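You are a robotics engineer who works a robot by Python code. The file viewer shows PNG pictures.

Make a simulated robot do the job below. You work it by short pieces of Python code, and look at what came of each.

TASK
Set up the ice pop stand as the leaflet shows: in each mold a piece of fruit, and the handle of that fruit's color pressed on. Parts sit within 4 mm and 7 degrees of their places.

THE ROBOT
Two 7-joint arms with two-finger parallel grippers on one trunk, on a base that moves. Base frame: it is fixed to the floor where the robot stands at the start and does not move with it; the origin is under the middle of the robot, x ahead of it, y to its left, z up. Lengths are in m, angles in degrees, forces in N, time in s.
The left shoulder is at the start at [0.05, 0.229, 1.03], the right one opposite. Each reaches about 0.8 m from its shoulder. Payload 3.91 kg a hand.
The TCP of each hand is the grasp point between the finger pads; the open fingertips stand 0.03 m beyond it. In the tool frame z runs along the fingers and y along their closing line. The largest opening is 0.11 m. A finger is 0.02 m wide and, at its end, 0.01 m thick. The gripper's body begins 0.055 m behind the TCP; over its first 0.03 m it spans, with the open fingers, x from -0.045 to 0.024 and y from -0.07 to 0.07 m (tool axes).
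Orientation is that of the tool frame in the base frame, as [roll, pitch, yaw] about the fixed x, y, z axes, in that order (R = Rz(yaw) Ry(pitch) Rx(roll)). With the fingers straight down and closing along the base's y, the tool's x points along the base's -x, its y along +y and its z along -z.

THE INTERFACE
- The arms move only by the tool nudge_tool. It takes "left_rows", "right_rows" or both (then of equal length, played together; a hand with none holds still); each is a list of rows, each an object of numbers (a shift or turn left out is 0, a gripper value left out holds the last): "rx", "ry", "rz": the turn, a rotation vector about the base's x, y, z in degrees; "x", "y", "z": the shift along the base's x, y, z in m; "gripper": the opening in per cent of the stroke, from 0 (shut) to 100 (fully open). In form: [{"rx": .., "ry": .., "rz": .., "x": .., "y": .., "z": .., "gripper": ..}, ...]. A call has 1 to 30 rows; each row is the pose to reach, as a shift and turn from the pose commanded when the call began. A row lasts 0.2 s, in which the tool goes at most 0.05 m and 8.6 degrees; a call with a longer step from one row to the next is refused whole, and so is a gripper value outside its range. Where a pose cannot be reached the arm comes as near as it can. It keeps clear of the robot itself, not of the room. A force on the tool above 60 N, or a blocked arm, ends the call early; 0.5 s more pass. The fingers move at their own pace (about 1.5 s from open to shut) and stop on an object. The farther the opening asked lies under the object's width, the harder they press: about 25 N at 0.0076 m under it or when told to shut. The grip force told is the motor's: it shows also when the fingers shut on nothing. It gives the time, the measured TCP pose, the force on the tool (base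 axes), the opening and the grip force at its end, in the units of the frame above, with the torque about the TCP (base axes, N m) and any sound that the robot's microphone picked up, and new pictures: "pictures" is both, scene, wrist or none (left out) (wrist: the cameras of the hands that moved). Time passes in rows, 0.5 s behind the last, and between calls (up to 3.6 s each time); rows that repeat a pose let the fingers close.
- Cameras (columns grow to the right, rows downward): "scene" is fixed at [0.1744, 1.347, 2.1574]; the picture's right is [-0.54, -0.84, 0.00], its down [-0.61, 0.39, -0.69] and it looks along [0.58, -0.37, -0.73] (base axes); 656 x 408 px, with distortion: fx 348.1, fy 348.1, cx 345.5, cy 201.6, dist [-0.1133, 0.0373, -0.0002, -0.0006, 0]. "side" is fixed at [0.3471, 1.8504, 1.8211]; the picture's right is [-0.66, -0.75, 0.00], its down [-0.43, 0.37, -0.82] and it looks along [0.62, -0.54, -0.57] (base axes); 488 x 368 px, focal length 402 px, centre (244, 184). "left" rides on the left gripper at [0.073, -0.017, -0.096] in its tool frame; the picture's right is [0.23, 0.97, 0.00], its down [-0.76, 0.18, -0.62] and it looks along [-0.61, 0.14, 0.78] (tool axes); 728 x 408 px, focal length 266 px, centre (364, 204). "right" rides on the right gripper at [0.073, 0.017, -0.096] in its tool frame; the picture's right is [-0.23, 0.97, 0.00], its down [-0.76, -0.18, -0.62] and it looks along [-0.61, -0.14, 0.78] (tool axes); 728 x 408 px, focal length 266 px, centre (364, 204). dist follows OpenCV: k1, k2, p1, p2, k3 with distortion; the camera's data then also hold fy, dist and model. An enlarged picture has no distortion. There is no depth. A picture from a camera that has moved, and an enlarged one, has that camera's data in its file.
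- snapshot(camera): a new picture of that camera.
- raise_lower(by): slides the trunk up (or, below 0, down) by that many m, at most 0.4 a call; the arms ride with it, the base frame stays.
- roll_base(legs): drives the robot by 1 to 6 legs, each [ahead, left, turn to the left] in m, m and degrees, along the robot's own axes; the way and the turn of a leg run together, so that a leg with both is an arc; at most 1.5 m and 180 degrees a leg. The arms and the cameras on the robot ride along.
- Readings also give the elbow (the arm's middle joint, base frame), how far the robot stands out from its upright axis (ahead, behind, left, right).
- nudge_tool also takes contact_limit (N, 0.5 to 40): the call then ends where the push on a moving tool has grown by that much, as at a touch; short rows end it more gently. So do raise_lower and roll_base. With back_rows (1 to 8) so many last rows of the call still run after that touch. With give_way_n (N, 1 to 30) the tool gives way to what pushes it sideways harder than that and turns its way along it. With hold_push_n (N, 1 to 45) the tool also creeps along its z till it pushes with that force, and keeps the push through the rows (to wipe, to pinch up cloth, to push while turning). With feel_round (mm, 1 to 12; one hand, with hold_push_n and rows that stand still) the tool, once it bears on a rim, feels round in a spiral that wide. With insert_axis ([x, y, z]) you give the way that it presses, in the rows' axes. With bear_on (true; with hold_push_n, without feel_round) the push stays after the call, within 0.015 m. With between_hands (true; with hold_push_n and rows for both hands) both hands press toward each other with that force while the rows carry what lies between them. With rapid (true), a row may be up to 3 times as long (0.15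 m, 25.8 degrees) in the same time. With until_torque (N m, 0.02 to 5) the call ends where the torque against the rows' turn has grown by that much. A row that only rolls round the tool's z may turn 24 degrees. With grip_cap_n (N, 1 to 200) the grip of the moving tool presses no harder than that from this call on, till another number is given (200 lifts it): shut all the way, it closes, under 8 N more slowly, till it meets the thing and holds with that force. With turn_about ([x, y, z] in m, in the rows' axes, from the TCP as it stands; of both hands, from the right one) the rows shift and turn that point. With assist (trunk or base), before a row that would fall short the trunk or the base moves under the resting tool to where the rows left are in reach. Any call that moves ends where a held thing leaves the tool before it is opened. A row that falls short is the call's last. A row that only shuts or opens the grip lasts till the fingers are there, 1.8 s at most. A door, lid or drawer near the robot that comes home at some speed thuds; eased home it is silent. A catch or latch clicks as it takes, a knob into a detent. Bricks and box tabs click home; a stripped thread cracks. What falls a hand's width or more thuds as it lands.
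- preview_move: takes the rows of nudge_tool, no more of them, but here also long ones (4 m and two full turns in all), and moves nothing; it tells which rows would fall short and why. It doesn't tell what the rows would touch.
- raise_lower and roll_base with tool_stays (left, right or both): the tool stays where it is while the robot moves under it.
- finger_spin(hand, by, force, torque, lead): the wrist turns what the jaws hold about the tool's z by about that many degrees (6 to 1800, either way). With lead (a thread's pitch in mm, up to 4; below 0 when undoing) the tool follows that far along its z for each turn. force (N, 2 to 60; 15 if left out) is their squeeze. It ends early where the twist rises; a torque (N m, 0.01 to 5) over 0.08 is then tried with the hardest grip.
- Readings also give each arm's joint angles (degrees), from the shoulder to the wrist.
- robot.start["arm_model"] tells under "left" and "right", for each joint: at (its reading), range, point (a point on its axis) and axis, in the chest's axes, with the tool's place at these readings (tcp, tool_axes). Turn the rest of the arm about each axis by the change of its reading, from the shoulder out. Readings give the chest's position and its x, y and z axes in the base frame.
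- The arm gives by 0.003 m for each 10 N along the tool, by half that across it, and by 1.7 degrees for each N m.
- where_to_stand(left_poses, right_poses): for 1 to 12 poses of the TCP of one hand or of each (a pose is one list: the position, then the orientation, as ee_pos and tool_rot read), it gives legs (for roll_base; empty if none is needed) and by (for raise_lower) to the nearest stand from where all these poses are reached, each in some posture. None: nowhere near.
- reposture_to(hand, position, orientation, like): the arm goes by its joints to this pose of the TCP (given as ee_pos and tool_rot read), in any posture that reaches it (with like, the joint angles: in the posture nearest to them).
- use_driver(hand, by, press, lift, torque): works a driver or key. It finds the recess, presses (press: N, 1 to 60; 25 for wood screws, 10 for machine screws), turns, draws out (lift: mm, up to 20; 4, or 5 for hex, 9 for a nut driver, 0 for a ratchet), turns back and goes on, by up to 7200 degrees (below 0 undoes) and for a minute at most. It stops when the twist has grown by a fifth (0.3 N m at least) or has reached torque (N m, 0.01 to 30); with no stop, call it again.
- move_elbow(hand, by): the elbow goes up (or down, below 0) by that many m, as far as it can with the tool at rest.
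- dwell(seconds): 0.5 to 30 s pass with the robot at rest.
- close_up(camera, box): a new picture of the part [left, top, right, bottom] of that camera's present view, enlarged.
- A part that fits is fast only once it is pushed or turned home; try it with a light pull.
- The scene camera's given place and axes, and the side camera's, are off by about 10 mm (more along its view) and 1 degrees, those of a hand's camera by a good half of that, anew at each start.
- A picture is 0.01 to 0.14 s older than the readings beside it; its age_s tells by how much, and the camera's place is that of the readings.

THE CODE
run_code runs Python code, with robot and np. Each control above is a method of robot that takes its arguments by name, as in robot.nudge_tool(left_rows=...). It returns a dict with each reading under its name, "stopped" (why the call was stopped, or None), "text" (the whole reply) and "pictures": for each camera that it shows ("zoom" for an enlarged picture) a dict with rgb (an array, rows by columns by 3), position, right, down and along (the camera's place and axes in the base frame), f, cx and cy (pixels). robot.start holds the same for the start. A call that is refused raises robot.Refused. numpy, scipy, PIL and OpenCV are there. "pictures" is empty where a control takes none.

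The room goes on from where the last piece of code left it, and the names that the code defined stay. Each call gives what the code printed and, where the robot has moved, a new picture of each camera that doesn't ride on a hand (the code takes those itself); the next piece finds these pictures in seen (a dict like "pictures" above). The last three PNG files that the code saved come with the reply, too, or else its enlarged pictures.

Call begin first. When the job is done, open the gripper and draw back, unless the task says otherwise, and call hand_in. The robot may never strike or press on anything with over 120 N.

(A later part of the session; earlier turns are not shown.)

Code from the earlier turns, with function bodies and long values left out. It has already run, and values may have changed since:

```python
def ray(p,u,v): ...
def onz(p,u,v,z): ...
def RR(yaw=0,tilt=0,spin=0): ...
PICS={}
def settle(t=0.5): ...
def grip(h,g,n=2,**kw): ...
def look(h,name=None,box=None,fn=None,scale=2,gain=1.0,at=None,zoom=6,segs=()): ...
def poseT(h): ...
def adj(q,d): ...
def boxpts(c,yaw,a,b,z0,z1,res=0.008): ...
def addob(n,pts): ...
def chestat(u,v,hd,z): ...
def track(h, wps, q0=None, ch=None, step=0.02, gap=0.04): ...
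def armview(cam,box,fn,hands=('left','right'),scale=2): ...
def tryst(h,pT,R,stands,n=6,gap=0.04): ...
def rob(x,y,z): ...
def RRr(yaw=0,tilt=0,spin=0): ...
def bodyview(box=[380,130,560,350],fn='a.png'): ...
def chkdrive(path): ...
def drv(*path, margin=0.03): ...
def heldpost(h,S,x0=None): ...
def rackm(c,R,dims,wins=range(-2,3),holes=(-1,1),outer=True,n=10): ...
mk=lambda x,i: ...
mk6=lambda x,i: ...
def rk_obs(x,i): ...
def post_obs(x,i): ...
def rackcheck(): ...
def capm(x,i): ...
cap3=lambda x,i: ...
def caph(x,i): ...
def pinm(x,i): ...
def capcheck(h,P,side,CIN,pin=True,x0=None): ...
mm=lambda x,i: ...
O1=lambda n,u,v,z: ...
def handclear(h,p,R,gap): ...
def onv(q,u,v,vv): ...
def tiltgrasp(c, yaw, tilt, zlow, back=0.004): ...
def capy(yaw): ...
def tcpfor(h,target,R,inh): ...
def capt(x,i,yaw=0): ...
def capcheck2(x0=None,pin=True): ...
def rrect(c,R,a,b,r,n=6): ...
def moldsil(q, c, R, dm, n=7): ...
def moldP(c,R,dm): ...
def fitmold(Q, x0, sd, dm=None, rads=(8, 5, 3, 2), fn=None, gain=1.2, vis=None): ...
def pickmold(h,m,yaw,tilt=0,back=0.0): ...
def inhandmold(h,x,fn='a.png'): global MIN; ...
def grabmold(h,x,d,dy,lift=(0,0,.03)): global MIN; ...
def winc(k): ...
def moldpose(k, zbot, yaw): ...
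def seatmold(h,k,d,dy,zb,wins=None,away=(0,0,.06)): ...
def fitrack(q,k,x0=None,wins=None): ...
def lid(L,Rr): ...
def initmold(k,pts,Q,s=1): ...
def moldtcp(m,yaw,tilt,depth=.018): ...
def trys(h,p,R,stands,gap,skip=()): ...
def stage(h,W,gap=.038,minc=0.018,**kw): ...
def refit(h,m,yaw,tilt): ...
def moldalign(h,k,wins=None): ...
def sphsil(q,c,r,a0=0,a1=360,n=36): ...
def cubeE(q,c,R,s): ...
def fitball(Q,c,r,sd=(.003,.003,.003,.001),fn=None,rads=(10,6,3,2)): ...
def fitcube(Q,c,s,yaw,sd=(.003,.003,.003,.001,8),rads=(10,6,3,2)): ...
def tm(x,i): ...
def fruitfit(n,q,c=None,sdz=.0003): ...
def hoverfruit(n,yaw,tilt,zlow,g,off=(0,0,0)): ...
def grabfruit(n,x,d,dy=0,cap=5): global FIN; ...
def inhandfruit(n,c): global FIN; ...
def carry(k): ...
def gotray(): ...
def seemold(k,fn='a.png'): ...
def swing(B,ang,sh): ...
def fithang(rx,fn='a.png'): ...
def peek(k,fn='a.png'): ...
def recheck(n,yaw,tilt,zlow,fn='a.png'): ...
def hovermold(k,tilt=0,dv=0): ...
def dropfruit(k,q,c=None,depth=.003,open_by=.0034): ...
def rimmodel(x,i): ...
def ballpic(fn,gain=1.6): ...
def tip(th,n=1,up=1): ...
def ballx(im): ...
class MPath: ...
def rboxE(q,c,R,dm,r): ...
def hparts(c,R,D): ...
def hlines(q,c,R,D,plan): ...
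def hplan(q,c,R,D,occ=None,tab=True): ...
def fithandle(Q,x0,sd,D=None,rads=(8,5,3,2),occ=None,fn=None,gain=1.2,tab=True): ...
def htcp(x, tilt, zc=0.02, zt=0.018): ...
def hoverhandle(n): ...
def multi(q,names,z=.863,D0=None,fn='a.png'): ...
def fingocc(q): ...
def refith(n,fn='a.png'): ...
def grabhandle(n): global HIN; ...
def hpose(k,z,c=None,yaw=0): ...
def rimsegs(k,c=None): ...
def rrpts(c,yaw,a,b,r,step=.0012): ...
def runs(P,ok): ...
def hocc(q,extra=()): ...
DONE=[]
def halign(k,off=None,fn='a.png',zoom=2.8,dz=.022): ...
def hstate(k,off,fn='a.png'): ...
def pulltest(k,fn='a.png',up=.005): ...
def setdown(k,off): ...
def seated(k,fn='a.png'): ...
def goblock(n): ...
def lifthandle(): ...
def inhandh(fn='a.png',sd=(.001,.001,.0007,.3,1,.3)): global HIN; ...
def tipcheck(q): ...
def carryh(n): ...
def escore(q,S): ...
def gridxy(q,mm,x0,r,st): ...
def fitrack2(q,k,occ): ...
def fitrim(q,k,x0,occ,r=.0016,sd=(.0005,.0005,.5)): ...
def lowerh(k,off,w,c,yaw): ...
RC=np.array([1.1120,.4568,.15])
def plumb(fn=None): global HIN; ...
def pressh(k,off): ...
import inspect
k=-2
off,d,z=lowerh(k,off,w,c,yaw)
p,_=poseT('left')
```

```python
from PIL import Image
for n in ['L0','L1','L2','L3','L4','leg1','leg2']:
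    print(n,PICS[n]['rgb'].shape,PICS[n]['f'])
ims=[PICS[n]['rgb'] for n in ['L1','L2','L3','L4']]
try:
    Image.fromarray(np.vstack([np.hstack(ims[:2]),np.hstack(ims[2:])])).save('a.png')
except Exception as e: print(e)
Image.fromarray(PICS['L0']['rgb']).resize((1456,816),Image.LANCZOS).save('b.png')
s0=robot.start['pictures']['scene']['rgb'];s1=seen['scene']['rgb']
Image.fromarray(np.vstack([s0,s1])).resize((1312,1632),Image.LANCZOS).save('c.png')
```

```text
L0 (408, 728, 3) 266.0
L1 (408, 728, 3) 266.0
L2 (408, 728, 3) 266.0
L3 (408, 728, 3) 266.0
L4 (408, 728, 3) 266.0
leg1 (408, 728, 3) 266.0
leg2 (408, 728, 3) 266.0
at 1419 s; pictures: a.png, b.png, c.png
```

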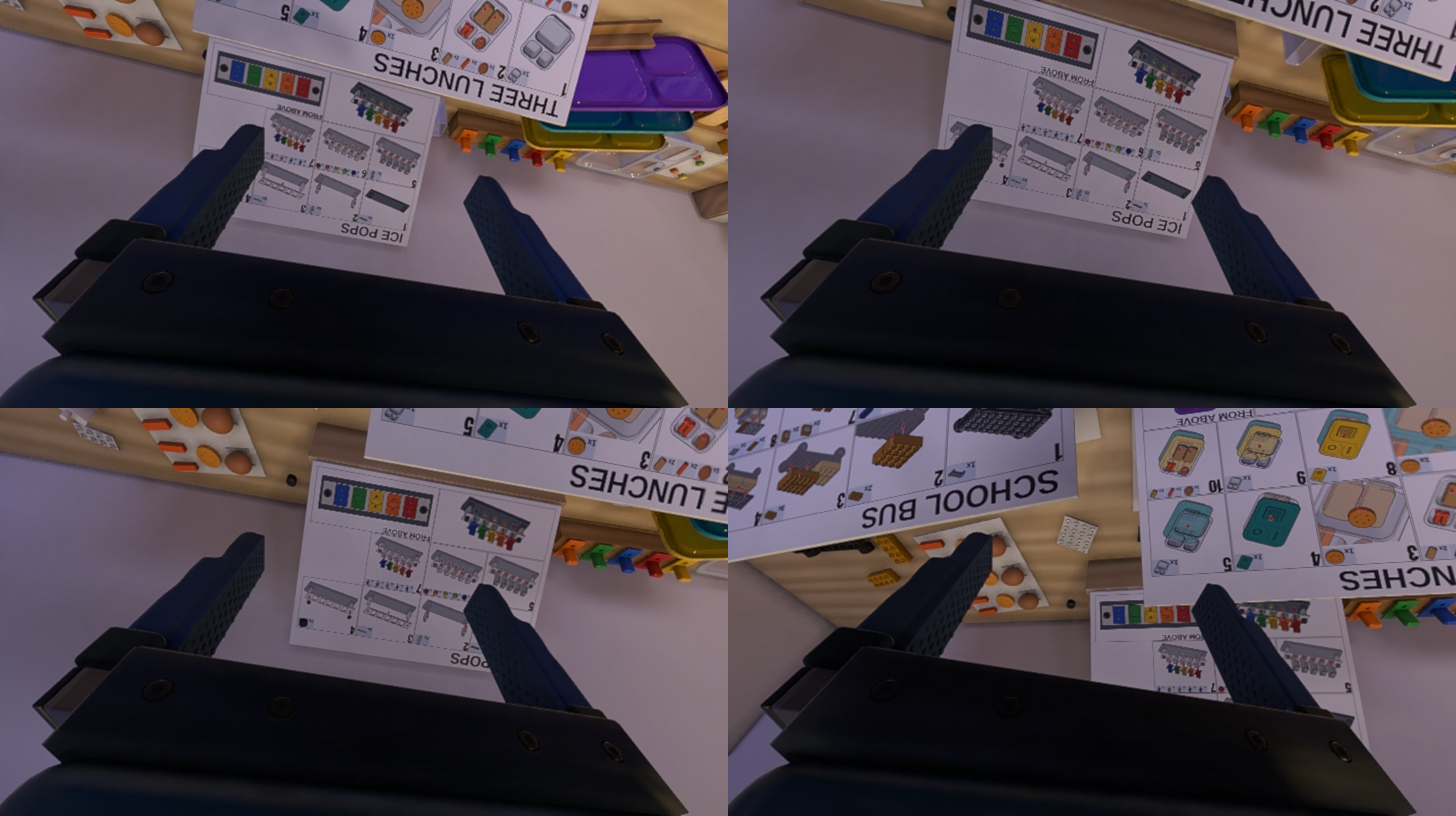

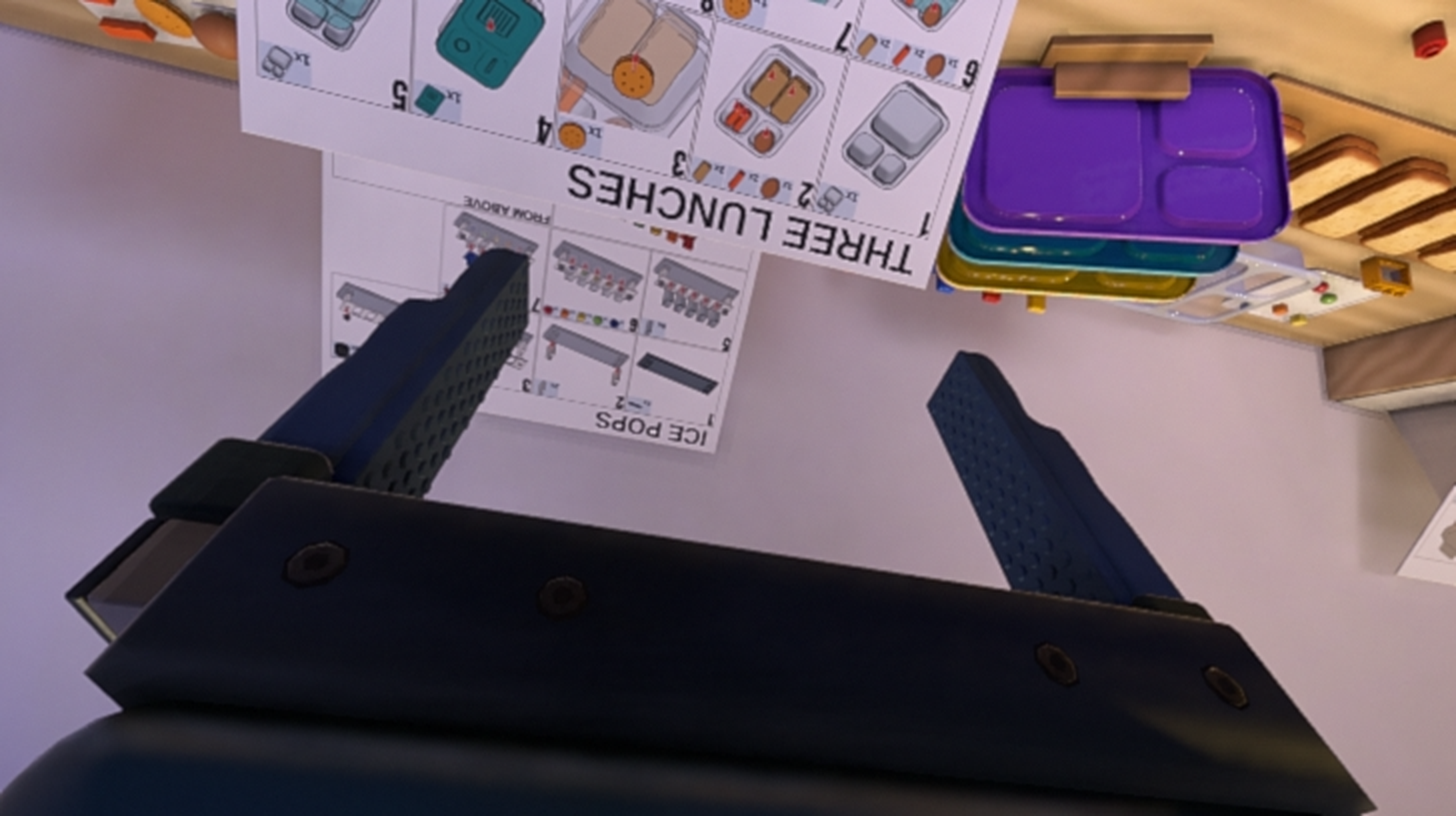

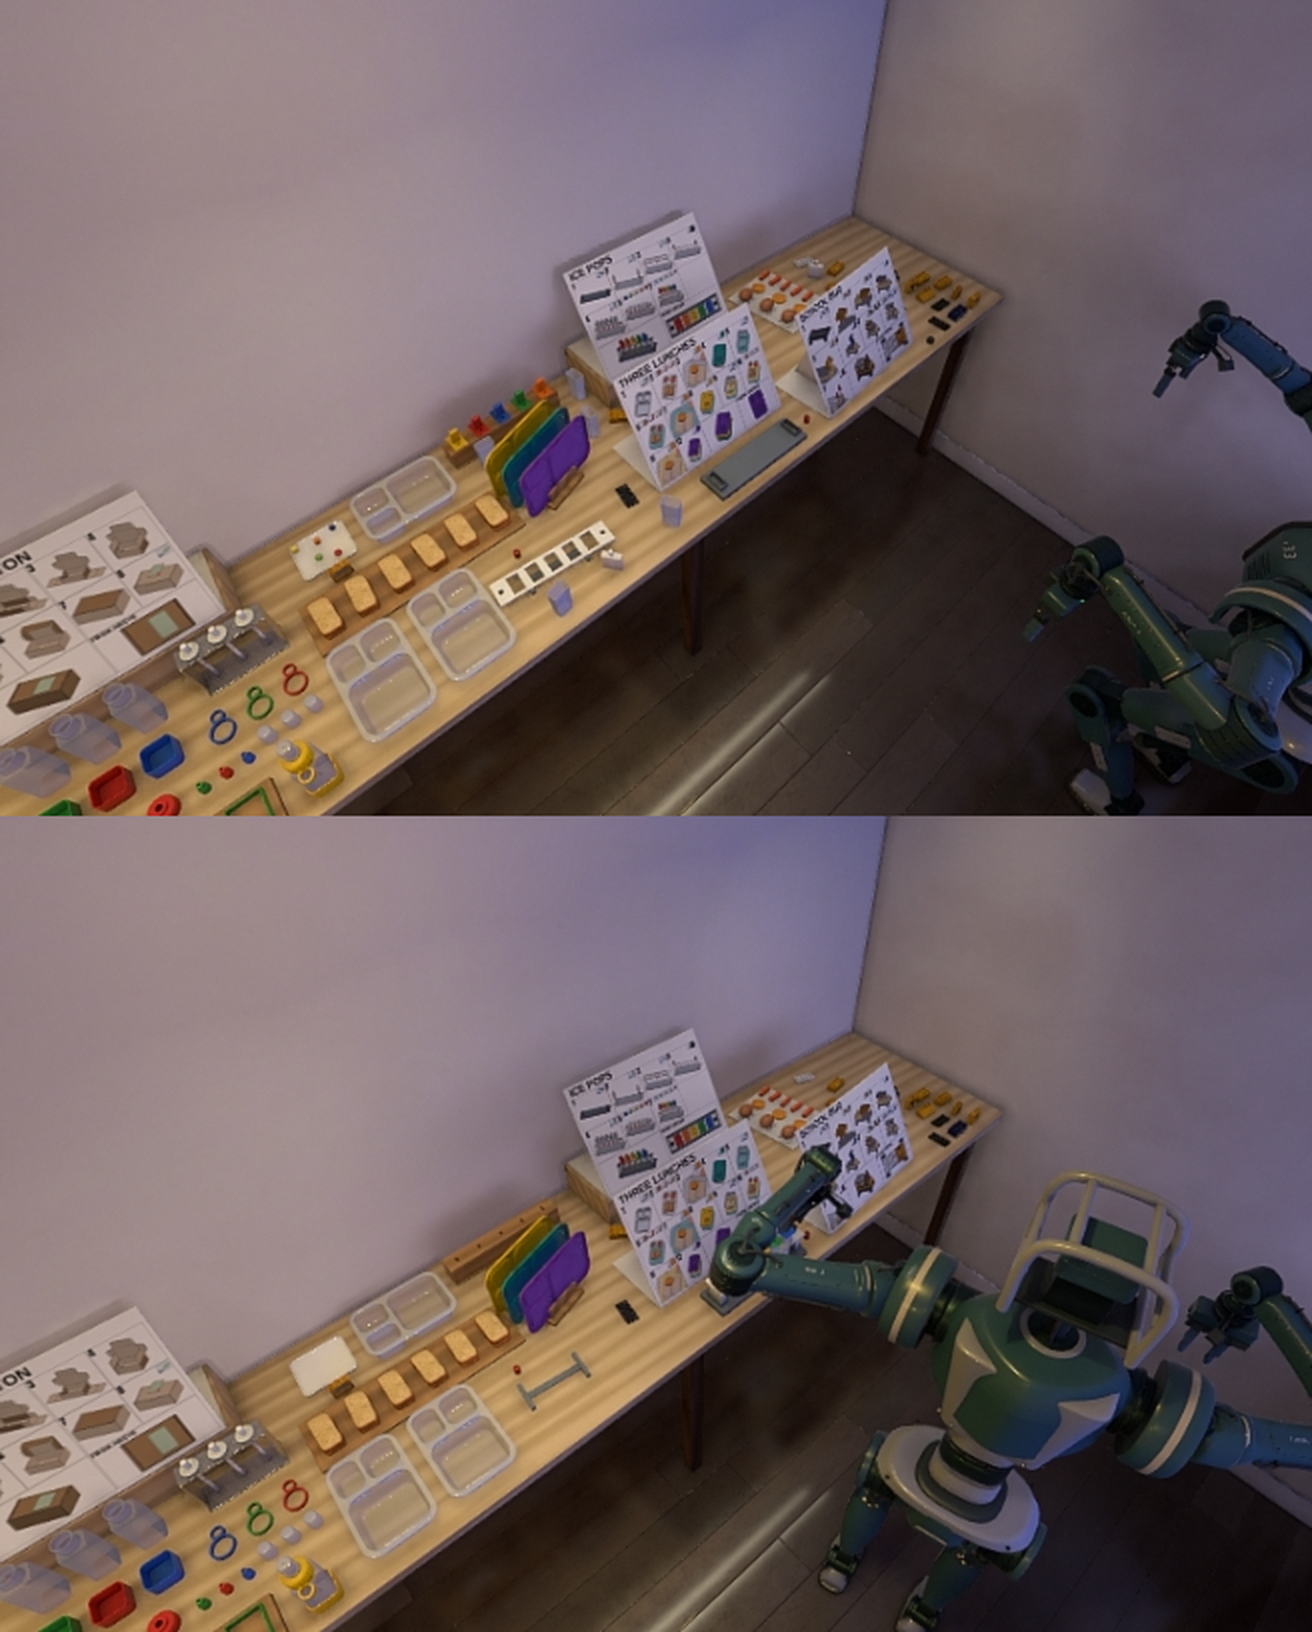

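```python
drv((0.33,0.60,-77))
W=[((0.95,0.456,1.0),RR(0,28)),((0.99,0.456,0.92),RR(0,40))]
track('left',W,gap=.036)
```

```text
drive worst (0.111, 'seatedh', 'finger', 'left')
baseT (array([0.3291, 0.6003]), -77.30000000000001) stands [0.428, 0.295, 0.564, 0.576] chest z 1.1808
 track left err 0.0 worst (0.065, 'stand', 'finger') end q [ 62. 105. -90. 116.  40. -69. 109.] elbow [0.849  0.7193 1.2094] end [(0.065, 'stand', 'finger'), (0.069, 'seatedh', 'finger'), (0.196, 'lunch', 'finger')]
at 1421 s; pictures: scene, side
```

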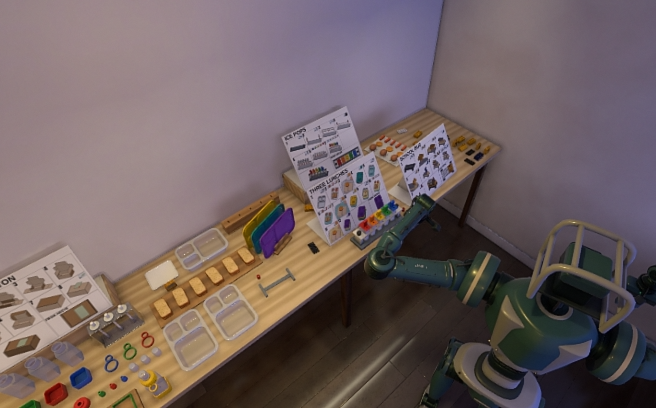

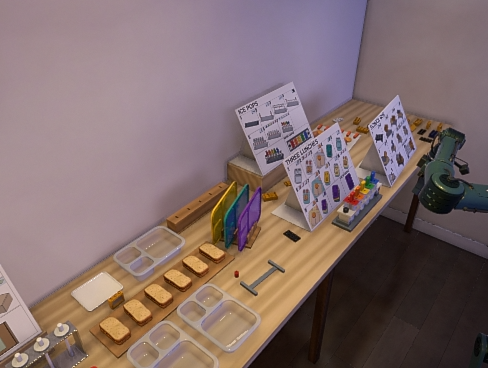

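```python
stage('left',W,gap=.036,hold=1);settle()
q=look('left','fin2',at=np.array([RC[0],RC[1],.86]),zoom=1.8,fn='a.png',gain=1.4)
q=look('left','fin3',at=np.array([RC[0],RC[1]+.055,.83]),zoom=4,fn='b.png',gain=1.6)
q=look('left','fin4',at=np.array([RC[0],RC[1]-.055,.83]),zoom=4,fn='c.png',gain=1.6)
```

```text
left clear [(0.118, 'seatedh', 'finger'), (0.141, 'stand', 'finger'), (0.266, 'bus', 'finger'), (0.273, 'lunch', 'finger')]
   q [67.0, 111.6, -76.0, 121.7, 65.0, -79.8, 93.4] z 1.1808
left clear [(0.066, 'stand', 'finger'), (0.07, 'seatedh', 'finger'), (0.197, 'lunch', 'finger'), (0.224, 'bus', 'finger')]
   q [59.1, 104.8, -88.3, 116.4, 40.1, -68.9, 110.0] z 1.1808
at 1425 s; pictures: scene, side, a.png, b.png, c.png
```

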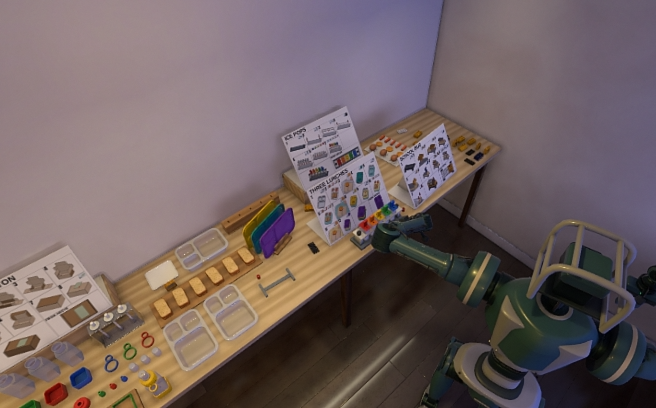

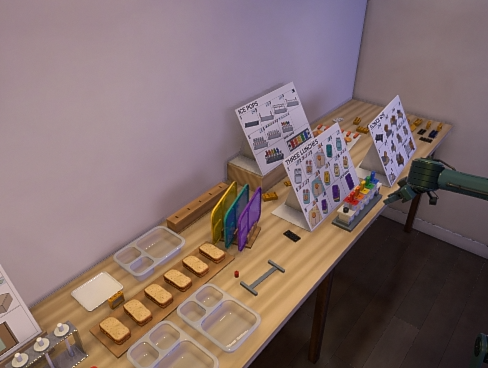

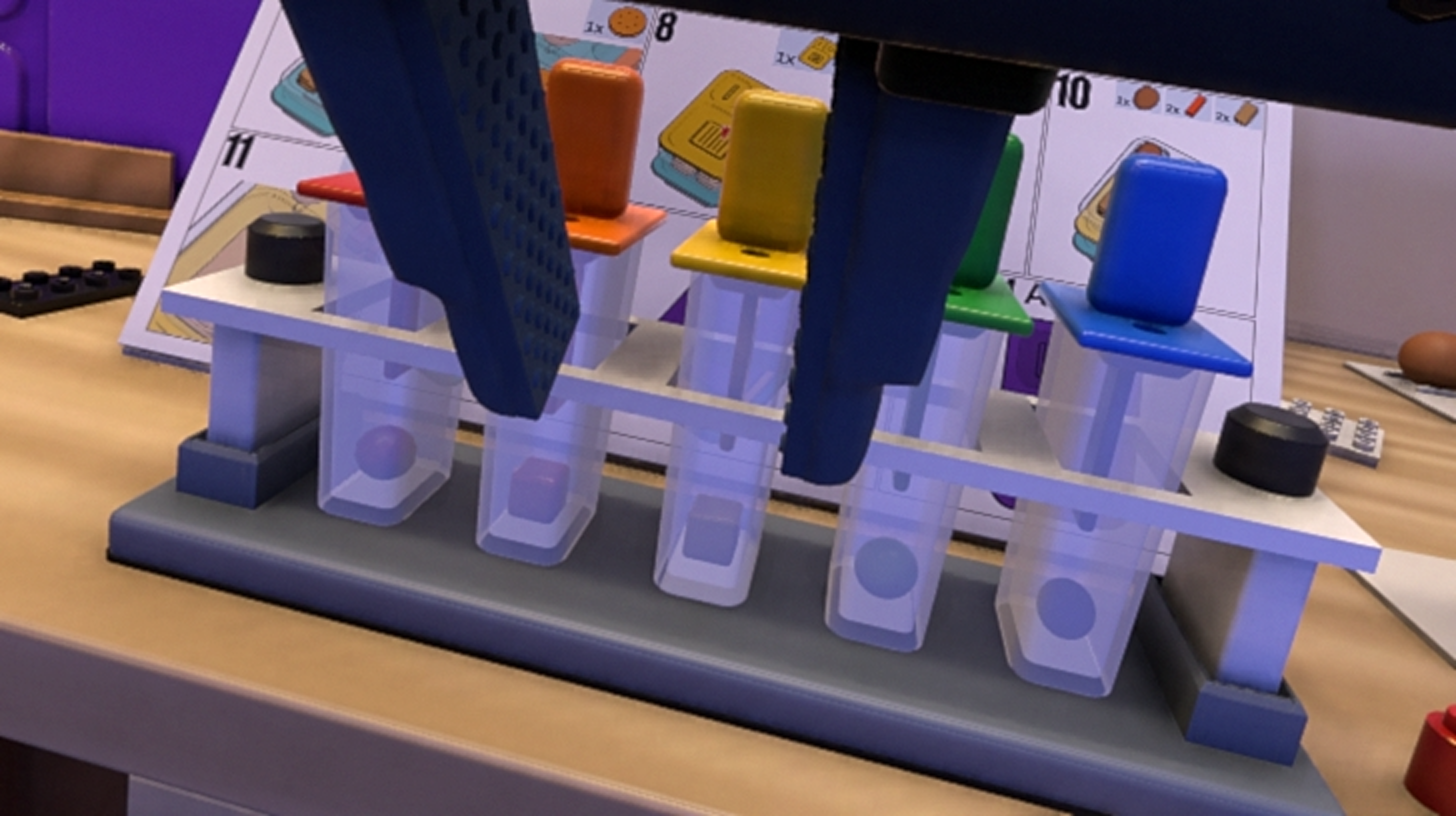

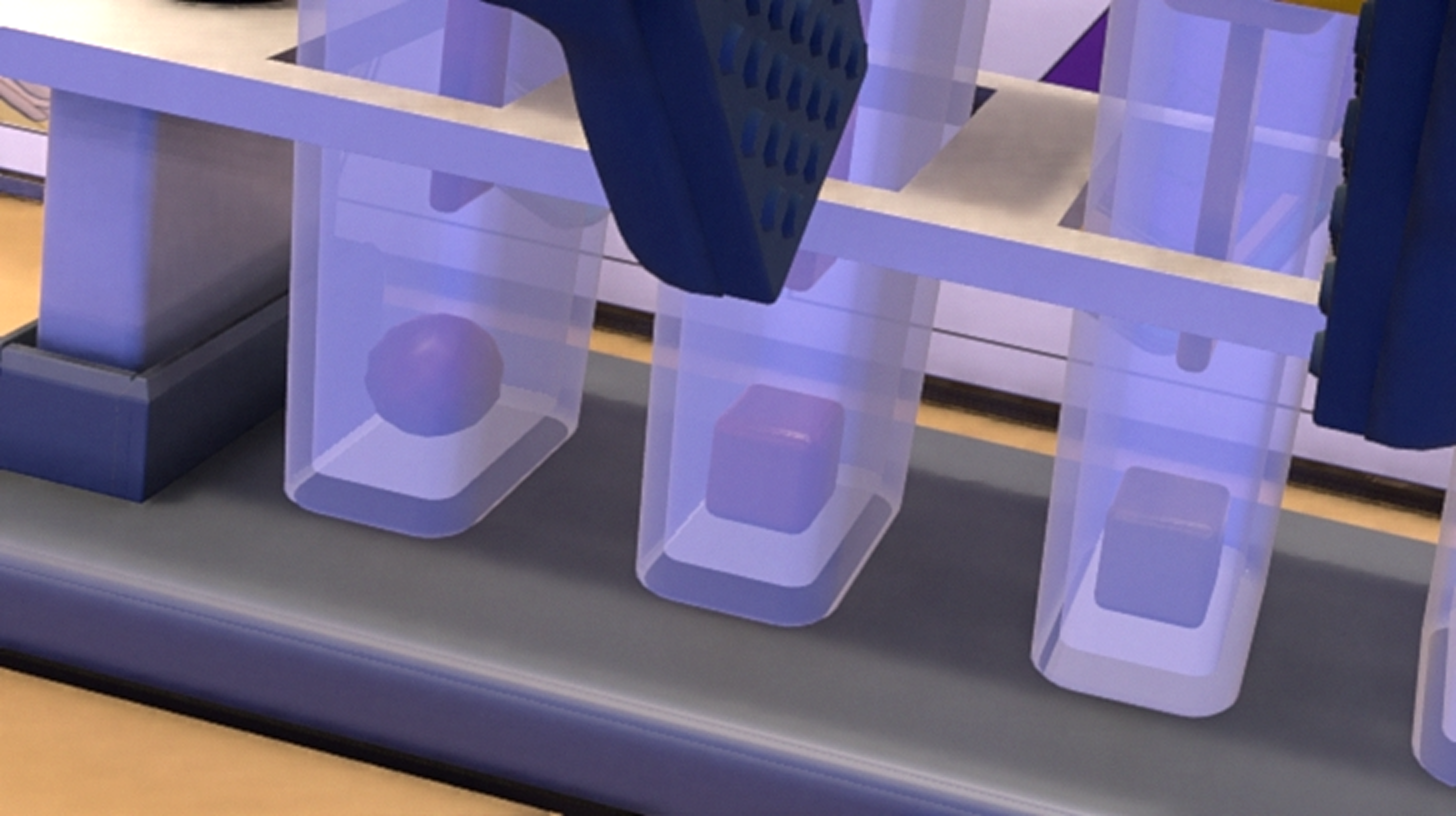

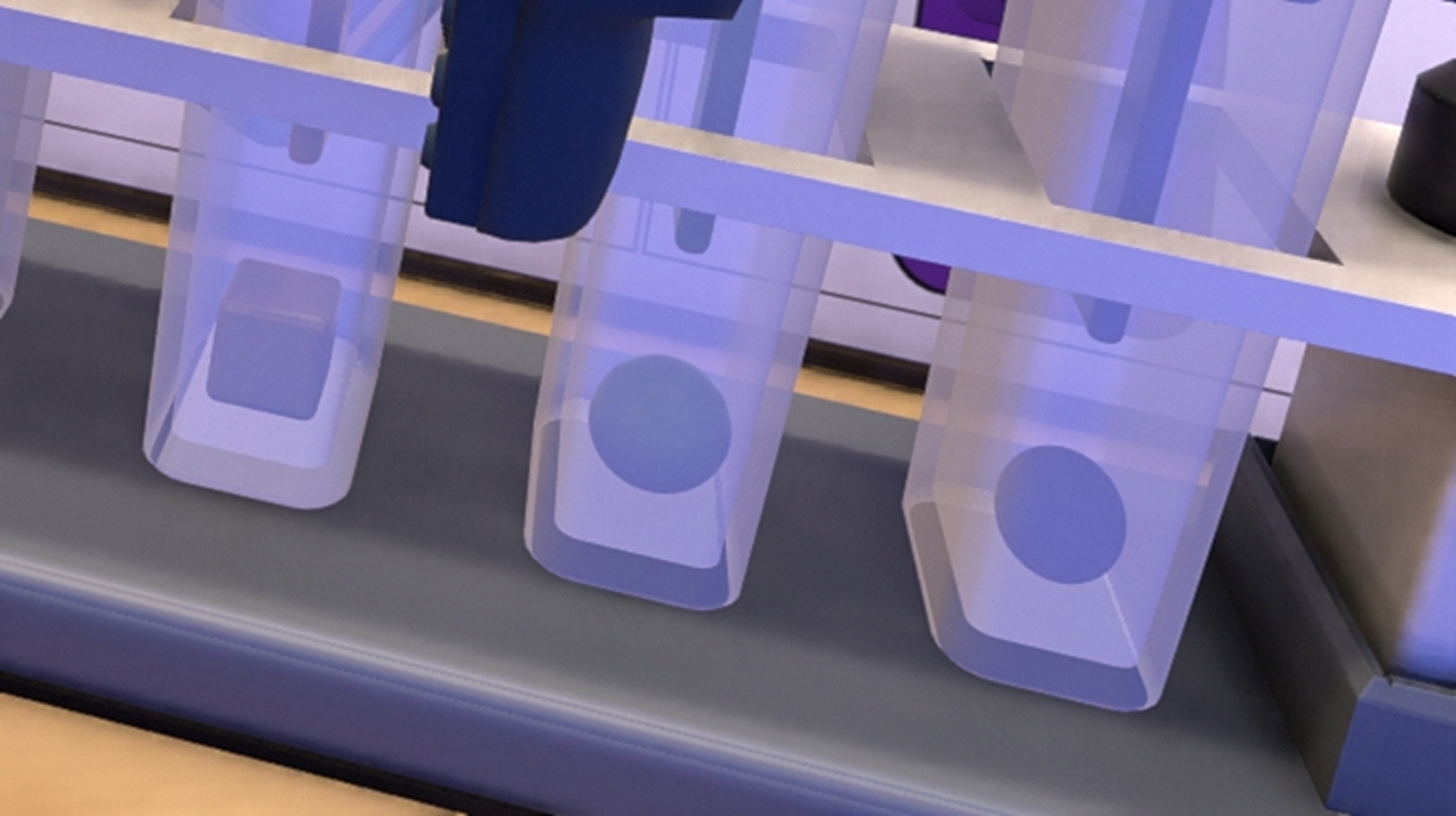

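```python
def pz(q,xy,z):
    u,v=(1456-xy[0])/2,(816-xy[1])/2
    return onz(q,u,v,z)
for n,k_,qn,cxy,fr in [('red',2,'fin3',(434,373),(372,490)),('green',-1,'fin4',(660,423),(637,552)),('blue',-2,'fin4',(1060,514),(1052,652))]:
    q=PICS[qn]
    for zf in (.8135,.8145,.8155):
        try:
            rr={'red':.0075,'green':.0072,'blue':.0065}[n]
            b=pz(q,cxy,zf+rr);e=pz(q,fr,zf)
            print(n,zf,'ball-win',np.round((b[:2]-winc(k_)[:2])*1000,1),'front-win',np.round((e[:2]-winc(k_)[:2])*1000,1))
        except Exception as ex: print(ex)
```

```text
red 0.8135 ball-win [8.7 5.6] front-win [-9.9  3.1]
red 0.8145 ball-win [6.8 4.7] front-win [-11.6   2.2]
red 0.8155 ball-win [4.8 3.7] front-win [-13.3   1.4]
green 0.8135 ball-win [ 9.8 -2.8] front-win [-7.9 -1.4]
green 0.8145 ball-win [ 7.9 -2.6] front-win [-9.6 -1.2]
green 0.8155 ball-win [ 6.  -2.4] front-win [-11.3  -1.1]
blue 0.8135 ball-win [11.8 -5.1] front-win [-7.8 -2.1]
blue 0.8145 ball-win [ 9.8 -4.5] front-win [-9.5 -1.6]
blue 0.8155 ball-win [ 7.9 -3.9] front-win [-11.2  -1. ]
at 1425 s; pictures: none, as the robot has not moved
```

```python
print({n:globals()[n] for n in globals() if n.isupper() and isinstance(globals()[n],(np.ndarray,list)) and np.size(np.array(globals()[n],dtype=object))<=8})
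W=[((0.995,0.54,0.91),RR(-35,40))]
track('left',W,gap=.036)
W2=[((0.99,0.456,0.92),RR(0,40)),((0.995,0.36,0.91),RR(30,40))]
track('left',W2,gap=.036)
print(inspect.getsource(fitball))
```

```text
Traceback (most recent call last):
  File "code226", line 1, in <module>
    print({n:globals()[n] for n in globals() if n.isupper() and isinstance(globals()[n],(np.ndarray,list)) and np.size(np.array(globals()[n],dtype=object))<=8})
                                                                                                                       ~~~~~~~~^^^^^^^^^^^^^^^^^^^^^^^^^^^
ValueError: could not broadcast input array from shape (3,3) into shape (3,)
at 1425 s; pictures: none, as the robot has not moved
```

```python
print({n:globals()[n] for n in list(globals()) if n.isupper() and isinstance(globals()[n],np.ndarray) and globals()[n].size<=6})
W=[((0.995,0.54,0.91),RR(-35,40))]
track('left',W,gap=.036)
W2=[((0.99,0.456,0.92),RR(0,40)),((0.995,0.36,0.91),RR(30,40))]
track('left',W2,gap=.036)
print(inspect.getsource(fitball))
```

```text
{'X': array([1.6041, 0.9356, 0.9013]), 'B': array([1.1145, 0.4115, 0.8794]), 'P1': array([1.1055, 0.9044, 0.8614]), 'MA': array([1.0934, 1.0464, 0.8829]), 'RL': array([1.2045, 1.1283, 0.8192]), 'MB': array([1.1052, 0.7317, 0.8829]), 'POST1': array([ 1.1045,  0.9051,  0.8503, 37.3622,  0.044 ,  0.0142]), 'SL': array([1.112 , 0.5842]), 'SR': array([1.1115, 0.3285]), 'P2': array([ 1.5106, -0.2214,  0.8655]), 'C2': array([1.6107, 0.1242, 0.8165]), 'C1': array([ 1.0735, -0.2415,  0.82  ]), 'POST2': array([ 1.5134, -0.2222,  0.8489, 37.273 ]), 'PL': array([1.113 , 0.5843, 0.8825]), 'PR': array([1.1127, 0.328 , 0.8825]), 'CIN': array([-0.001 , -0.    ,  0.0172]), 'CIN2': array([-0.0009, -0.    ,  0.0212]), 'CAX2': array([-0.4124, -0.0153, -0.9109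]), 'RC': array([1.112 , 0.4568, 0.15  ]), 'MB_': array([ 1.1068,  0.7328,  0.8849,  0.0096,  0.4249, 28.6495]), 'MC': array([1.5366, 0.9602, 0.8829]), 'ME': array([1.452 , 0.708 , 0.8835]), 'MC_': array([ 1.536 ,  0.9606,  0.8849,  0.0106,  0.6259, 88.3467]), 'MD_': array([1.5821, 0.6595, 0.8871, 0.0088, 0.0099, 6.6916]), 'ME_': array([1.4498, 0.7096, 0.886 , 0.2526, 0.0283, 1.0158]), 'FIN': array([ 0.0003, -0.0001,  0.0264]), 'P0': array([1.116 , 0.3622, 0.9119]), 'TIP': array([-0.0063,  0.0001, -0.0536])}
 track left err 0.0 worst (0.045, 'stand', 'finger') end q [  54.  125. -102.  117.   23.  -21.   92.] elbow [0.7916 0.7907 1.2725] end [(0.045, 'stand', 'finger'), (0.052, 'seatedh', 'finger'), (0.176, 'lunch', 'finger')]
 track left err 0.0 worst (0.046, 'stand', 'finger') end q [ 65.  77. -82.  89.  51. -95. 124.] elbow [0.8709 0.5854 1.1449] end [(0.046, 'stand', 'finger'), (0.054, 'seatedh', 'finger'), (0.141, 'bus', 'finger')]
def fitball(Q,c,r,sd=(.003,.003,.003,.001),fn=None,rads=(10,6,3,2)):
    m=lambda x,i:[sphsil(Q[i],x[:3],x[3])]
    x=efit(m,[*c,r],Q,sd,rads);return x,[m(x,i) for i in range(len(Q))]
at 1425 s; pictures: none, as the robot has not moved
```

```python
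stage('left',[((0.99,0.55,0.91),RR(-30,40))],gap=.036,hold=1);settle()
q=look('left','fl',at=np.array([RC[0],RC[1],.83]),zoom=2.4,fn='a.png',gain=1.5)
stage('left',[((0.985,0.456,0.92),RR(0,40)),((0.99,0.36,0.91),RR(25,40))],gap=.036,hold=1);settle()
q=look('left','fr',at=np.array([RC[0],RC[1],.83]),zoom=2.4,fn='b.png',gain=1.5)
```

```text
left clear [(0.048, 'stand', 'finger'), (0.055, 'seatedh', 'finger'), (0.179, 'lunch', 'finger'), (0.311, 'bus', 'finger')]
   q [57.0, 126.0, -104.8, 118.1, 22.4, -25.3, 94.3] z 1.1846
left clear [(0.069, 'stand', 'finger'), (0.074, 'seatedh', 'finger'), (0.2, 'lunch', 'finger'), (0.224, 'bus', 'finger')]
   q [61.5, 104.4, -91.3, 116.9, 39.2, -69.0, 110.7] z 1.1846
left clear [(0.051, 'stand', 'finger'), (0.058, 'seatedh', 'finger'), (0.14, 'bus', 'finger'), (0.182, 'lunch', 'finger')]
   q [65.4, 77.9, -84.1, 92.0, 49.4, -92.6, 122.3] z 1.1846
at 1431 s; pictures: scene, side, a.png, b.png
```

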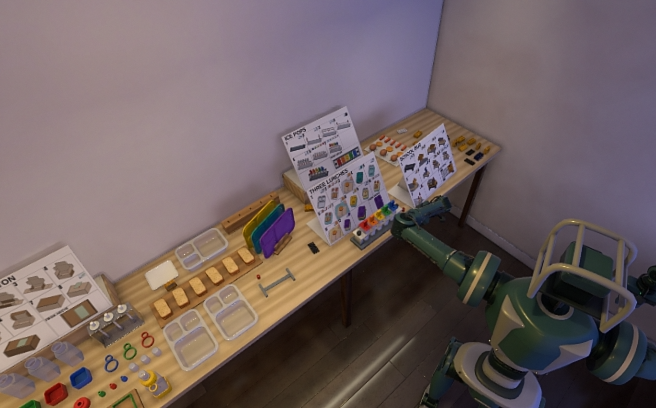

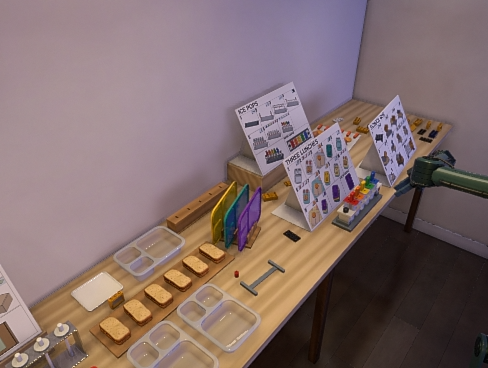

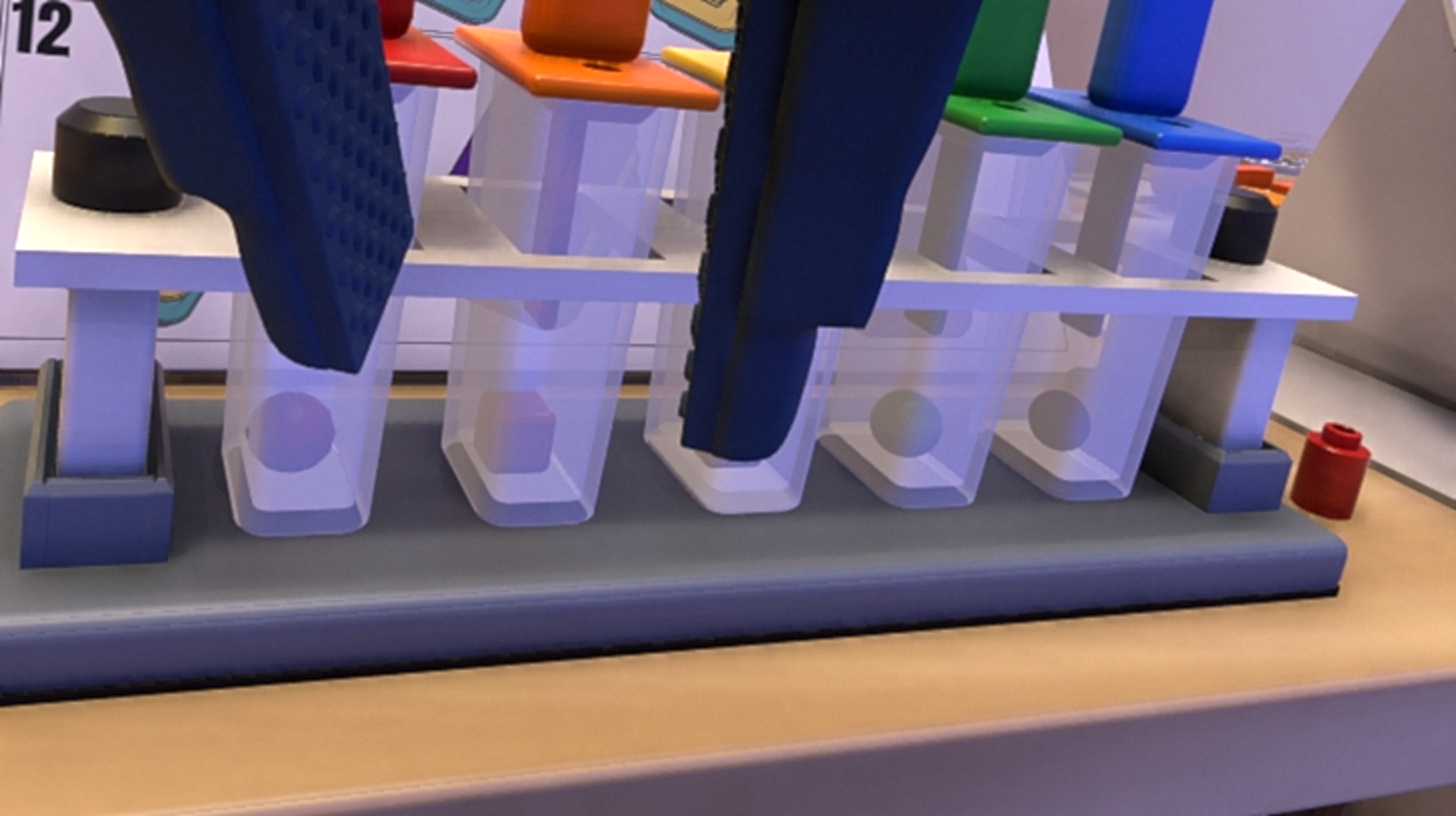

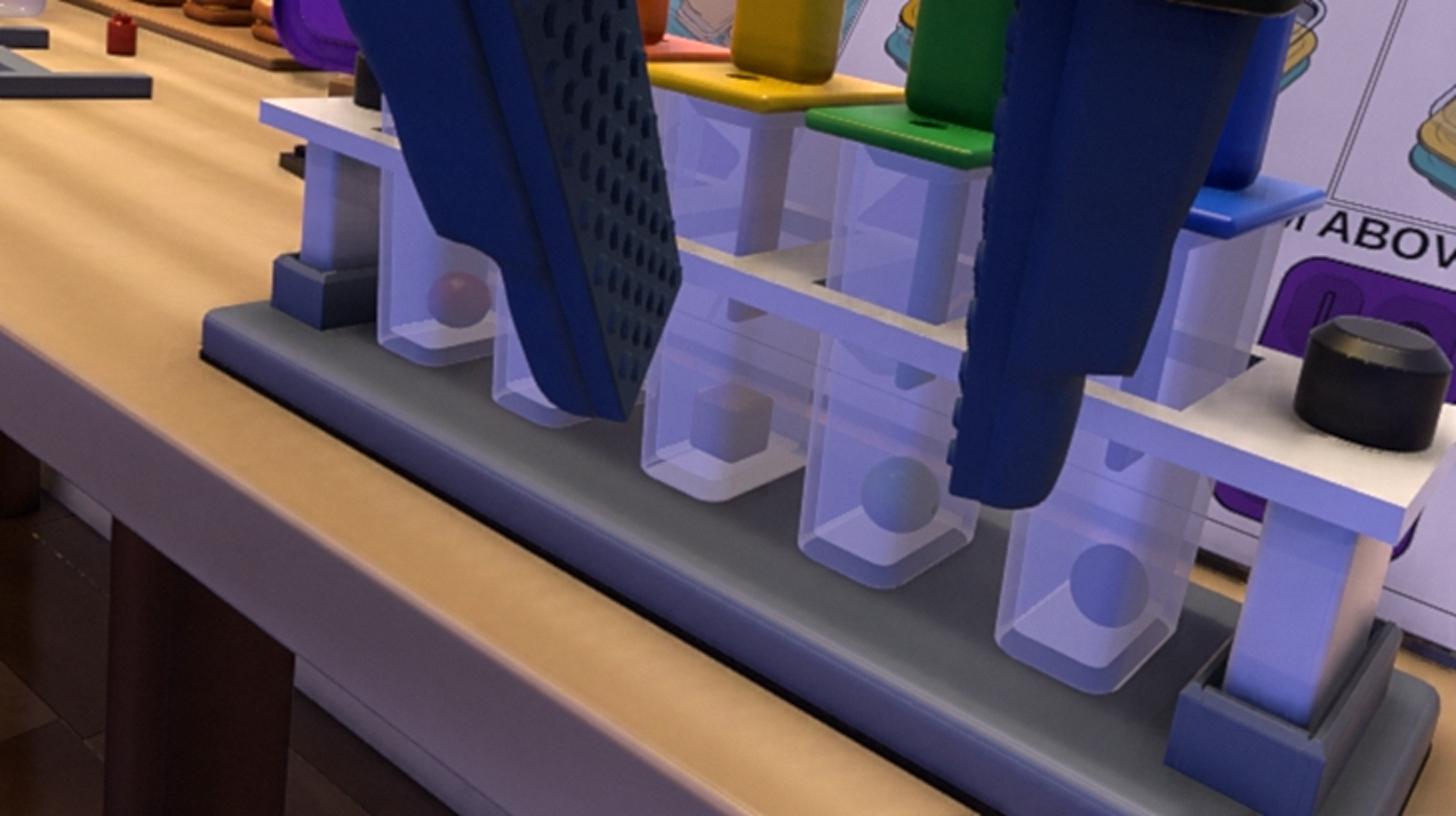

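```python
def tri2(obs):
    A=np.zeros((3,3));b=np.zeros(3);L=[]
    for n,(x,y) in obs:
        o,d=ray(PICS[n],(1456-x)/2,(816-y)/2);d=d/np.linalg.norm(d);M=np.eye(3)-np.outer(d,d);A+=M;b+=M@o;L.append((o,M))
    X=np.linalg.solve(A,b);return X,[round(np.linalg.norm(M@(X-o))*1000,1) for o,M in L]
OBS={'red':(2,[('fin3',(434,373)),('fl',(290,431)),('fr',(459,299))]),
'orange':(1,[('fin3',(775,458)),('fl',(515,432))]),
'yellow':(0,[('fin3',(1162,547)),('fin4',(274,339)),('fr',(731,421))]),
'green':(-1,[('fin4',(660,423)),('fl',(906,423)),('fr',(900,494))]),
'blue':(-2,[('fin4',(1060,514)),('fl',(1059,420)),('fr',(1108,584))]),
'gtip':(-1,[('fin4',(694,244)),('fl',(925,328)),('fr',(914,380))]),
'btip':(-2,[('fin4',(1092,328)),('fl',(1080,326)),('fr',(1124,460))])}
for n,(k_,o) in OBS.items():
    X_,res=tri2(o);print(n,np.round((X_[:2]-winc(k_)[:2])*1000,1),'z %.4f'%X_[2],res)
```

```text
red [0.5 1.8] z 0.8258 [np.float64(0.6), np.float64(0.4), np.float64(0.2)]
orange [1.3 2.2] z 0.8246 [np.float64(0.4), np.float64(0.4)]
yellow [-0.4 -1.3] z 0.8255 [np.float64(0.3), np.float64(0.3), np.float64(0.5)]
green [ 0.1 -1.1] z 0.8262 [np.float64(0.7), np.float64(0.5), np.float64(0.3)]
blue [ 1.4 -1.2] z 0.8258 [np.float64(0.8), np.float64(0.5), np.float64(0.4)]
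gtip [-0.5 -0.1] z 0.8500 [np.float64(1.4), np.float64(0.6), np.float64(1.1)]
btip [0.4 0.7] z 0.8503 [np.float64(1.3), np.float64(0.9), np.float64(0.5)]
at 1431 s; pictures: none, as the robot has not moved
```

```python
stage('left',[((0.95,0.44,0.96),RR(0,35)),((0.93,0.50,1.05),RR(0,20))],gap=.036,hold=1)
grip('left',100,n=3);grip('right',100,n=3)
drv((0.23,0.60,-77))
settle()
q=look('left','end',at=np.array([RC[0],RC[1],.87]),zoom=2.6,fn='a.png',gain=1.2)
z=robot.close_up(camera='side',box=[315,160,405,240])
Image.fromarray(z['pictures']['zoom']['rgb']).save('b.png')
print(poseT('left')[0],poseT('right')[0])
```

```text
left clear [(0.11, 'seatedh', 'finger'), (0.119, 'stand', 'finger'), (0.239, 'bus', 'finger'), (0.251, 'lunch', 'finger')]
   q [64.4, 106.0, -82.5, 122.8, 50.5, -78.1, 105.1] z 1.1786
left clear [(0.16, 'seatedh', 'finger'), (0.189, 'stand', 'finger'), (0.317, 'lunch', 'finger'), (0.326, 'bus', 'finger')]
   q [75.5, 120.6, -72.3, 124.7, 78.8, -87.3, 83.0] z 1.1849
left gap 0.1096 gf 0.0 F [0.3, 0.1, 0.1]
right gap 0.1099 gf 0.0 F [-0.2, 0.4, 0.7]
drive worst (0.19, 'seatedh', 'finger', 'left')
baseT (array([0.2323, 0.5981]), -77.60000000000001) stands [0.428, 0.295, 0.595, 0.576] chest z 1.1853
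[0.8314 0.498  1.05  ] [0.032  0.1655 1.0401]
at 1440 s; pictures: scene, side, a.png, b.png
```

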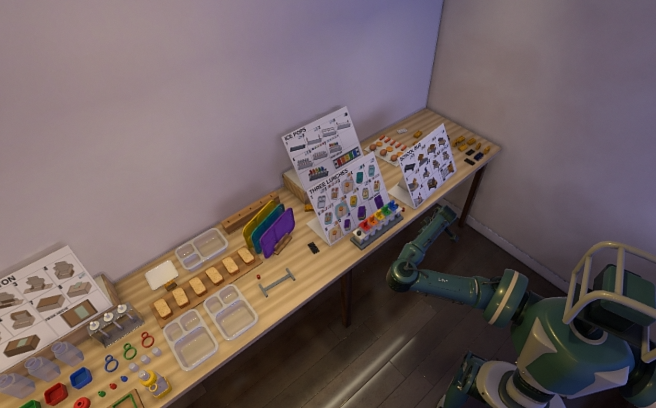

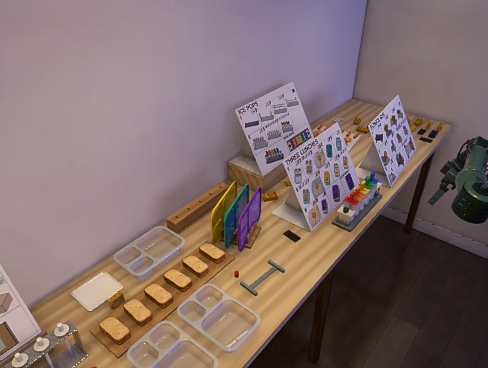

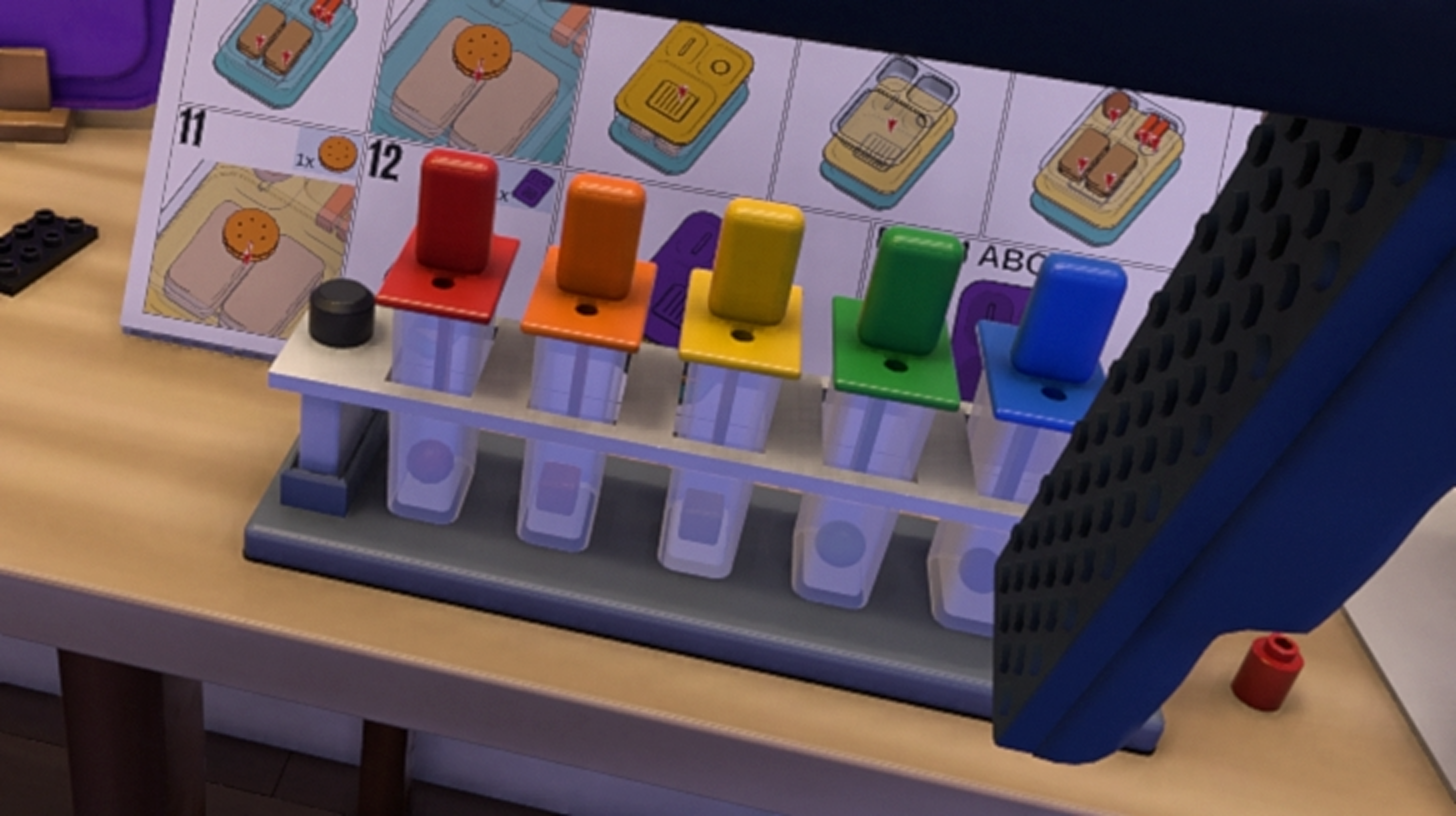

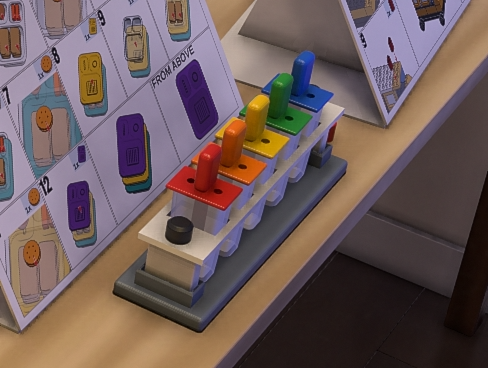

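Request:
hand_in()

```text
Handed in.
```

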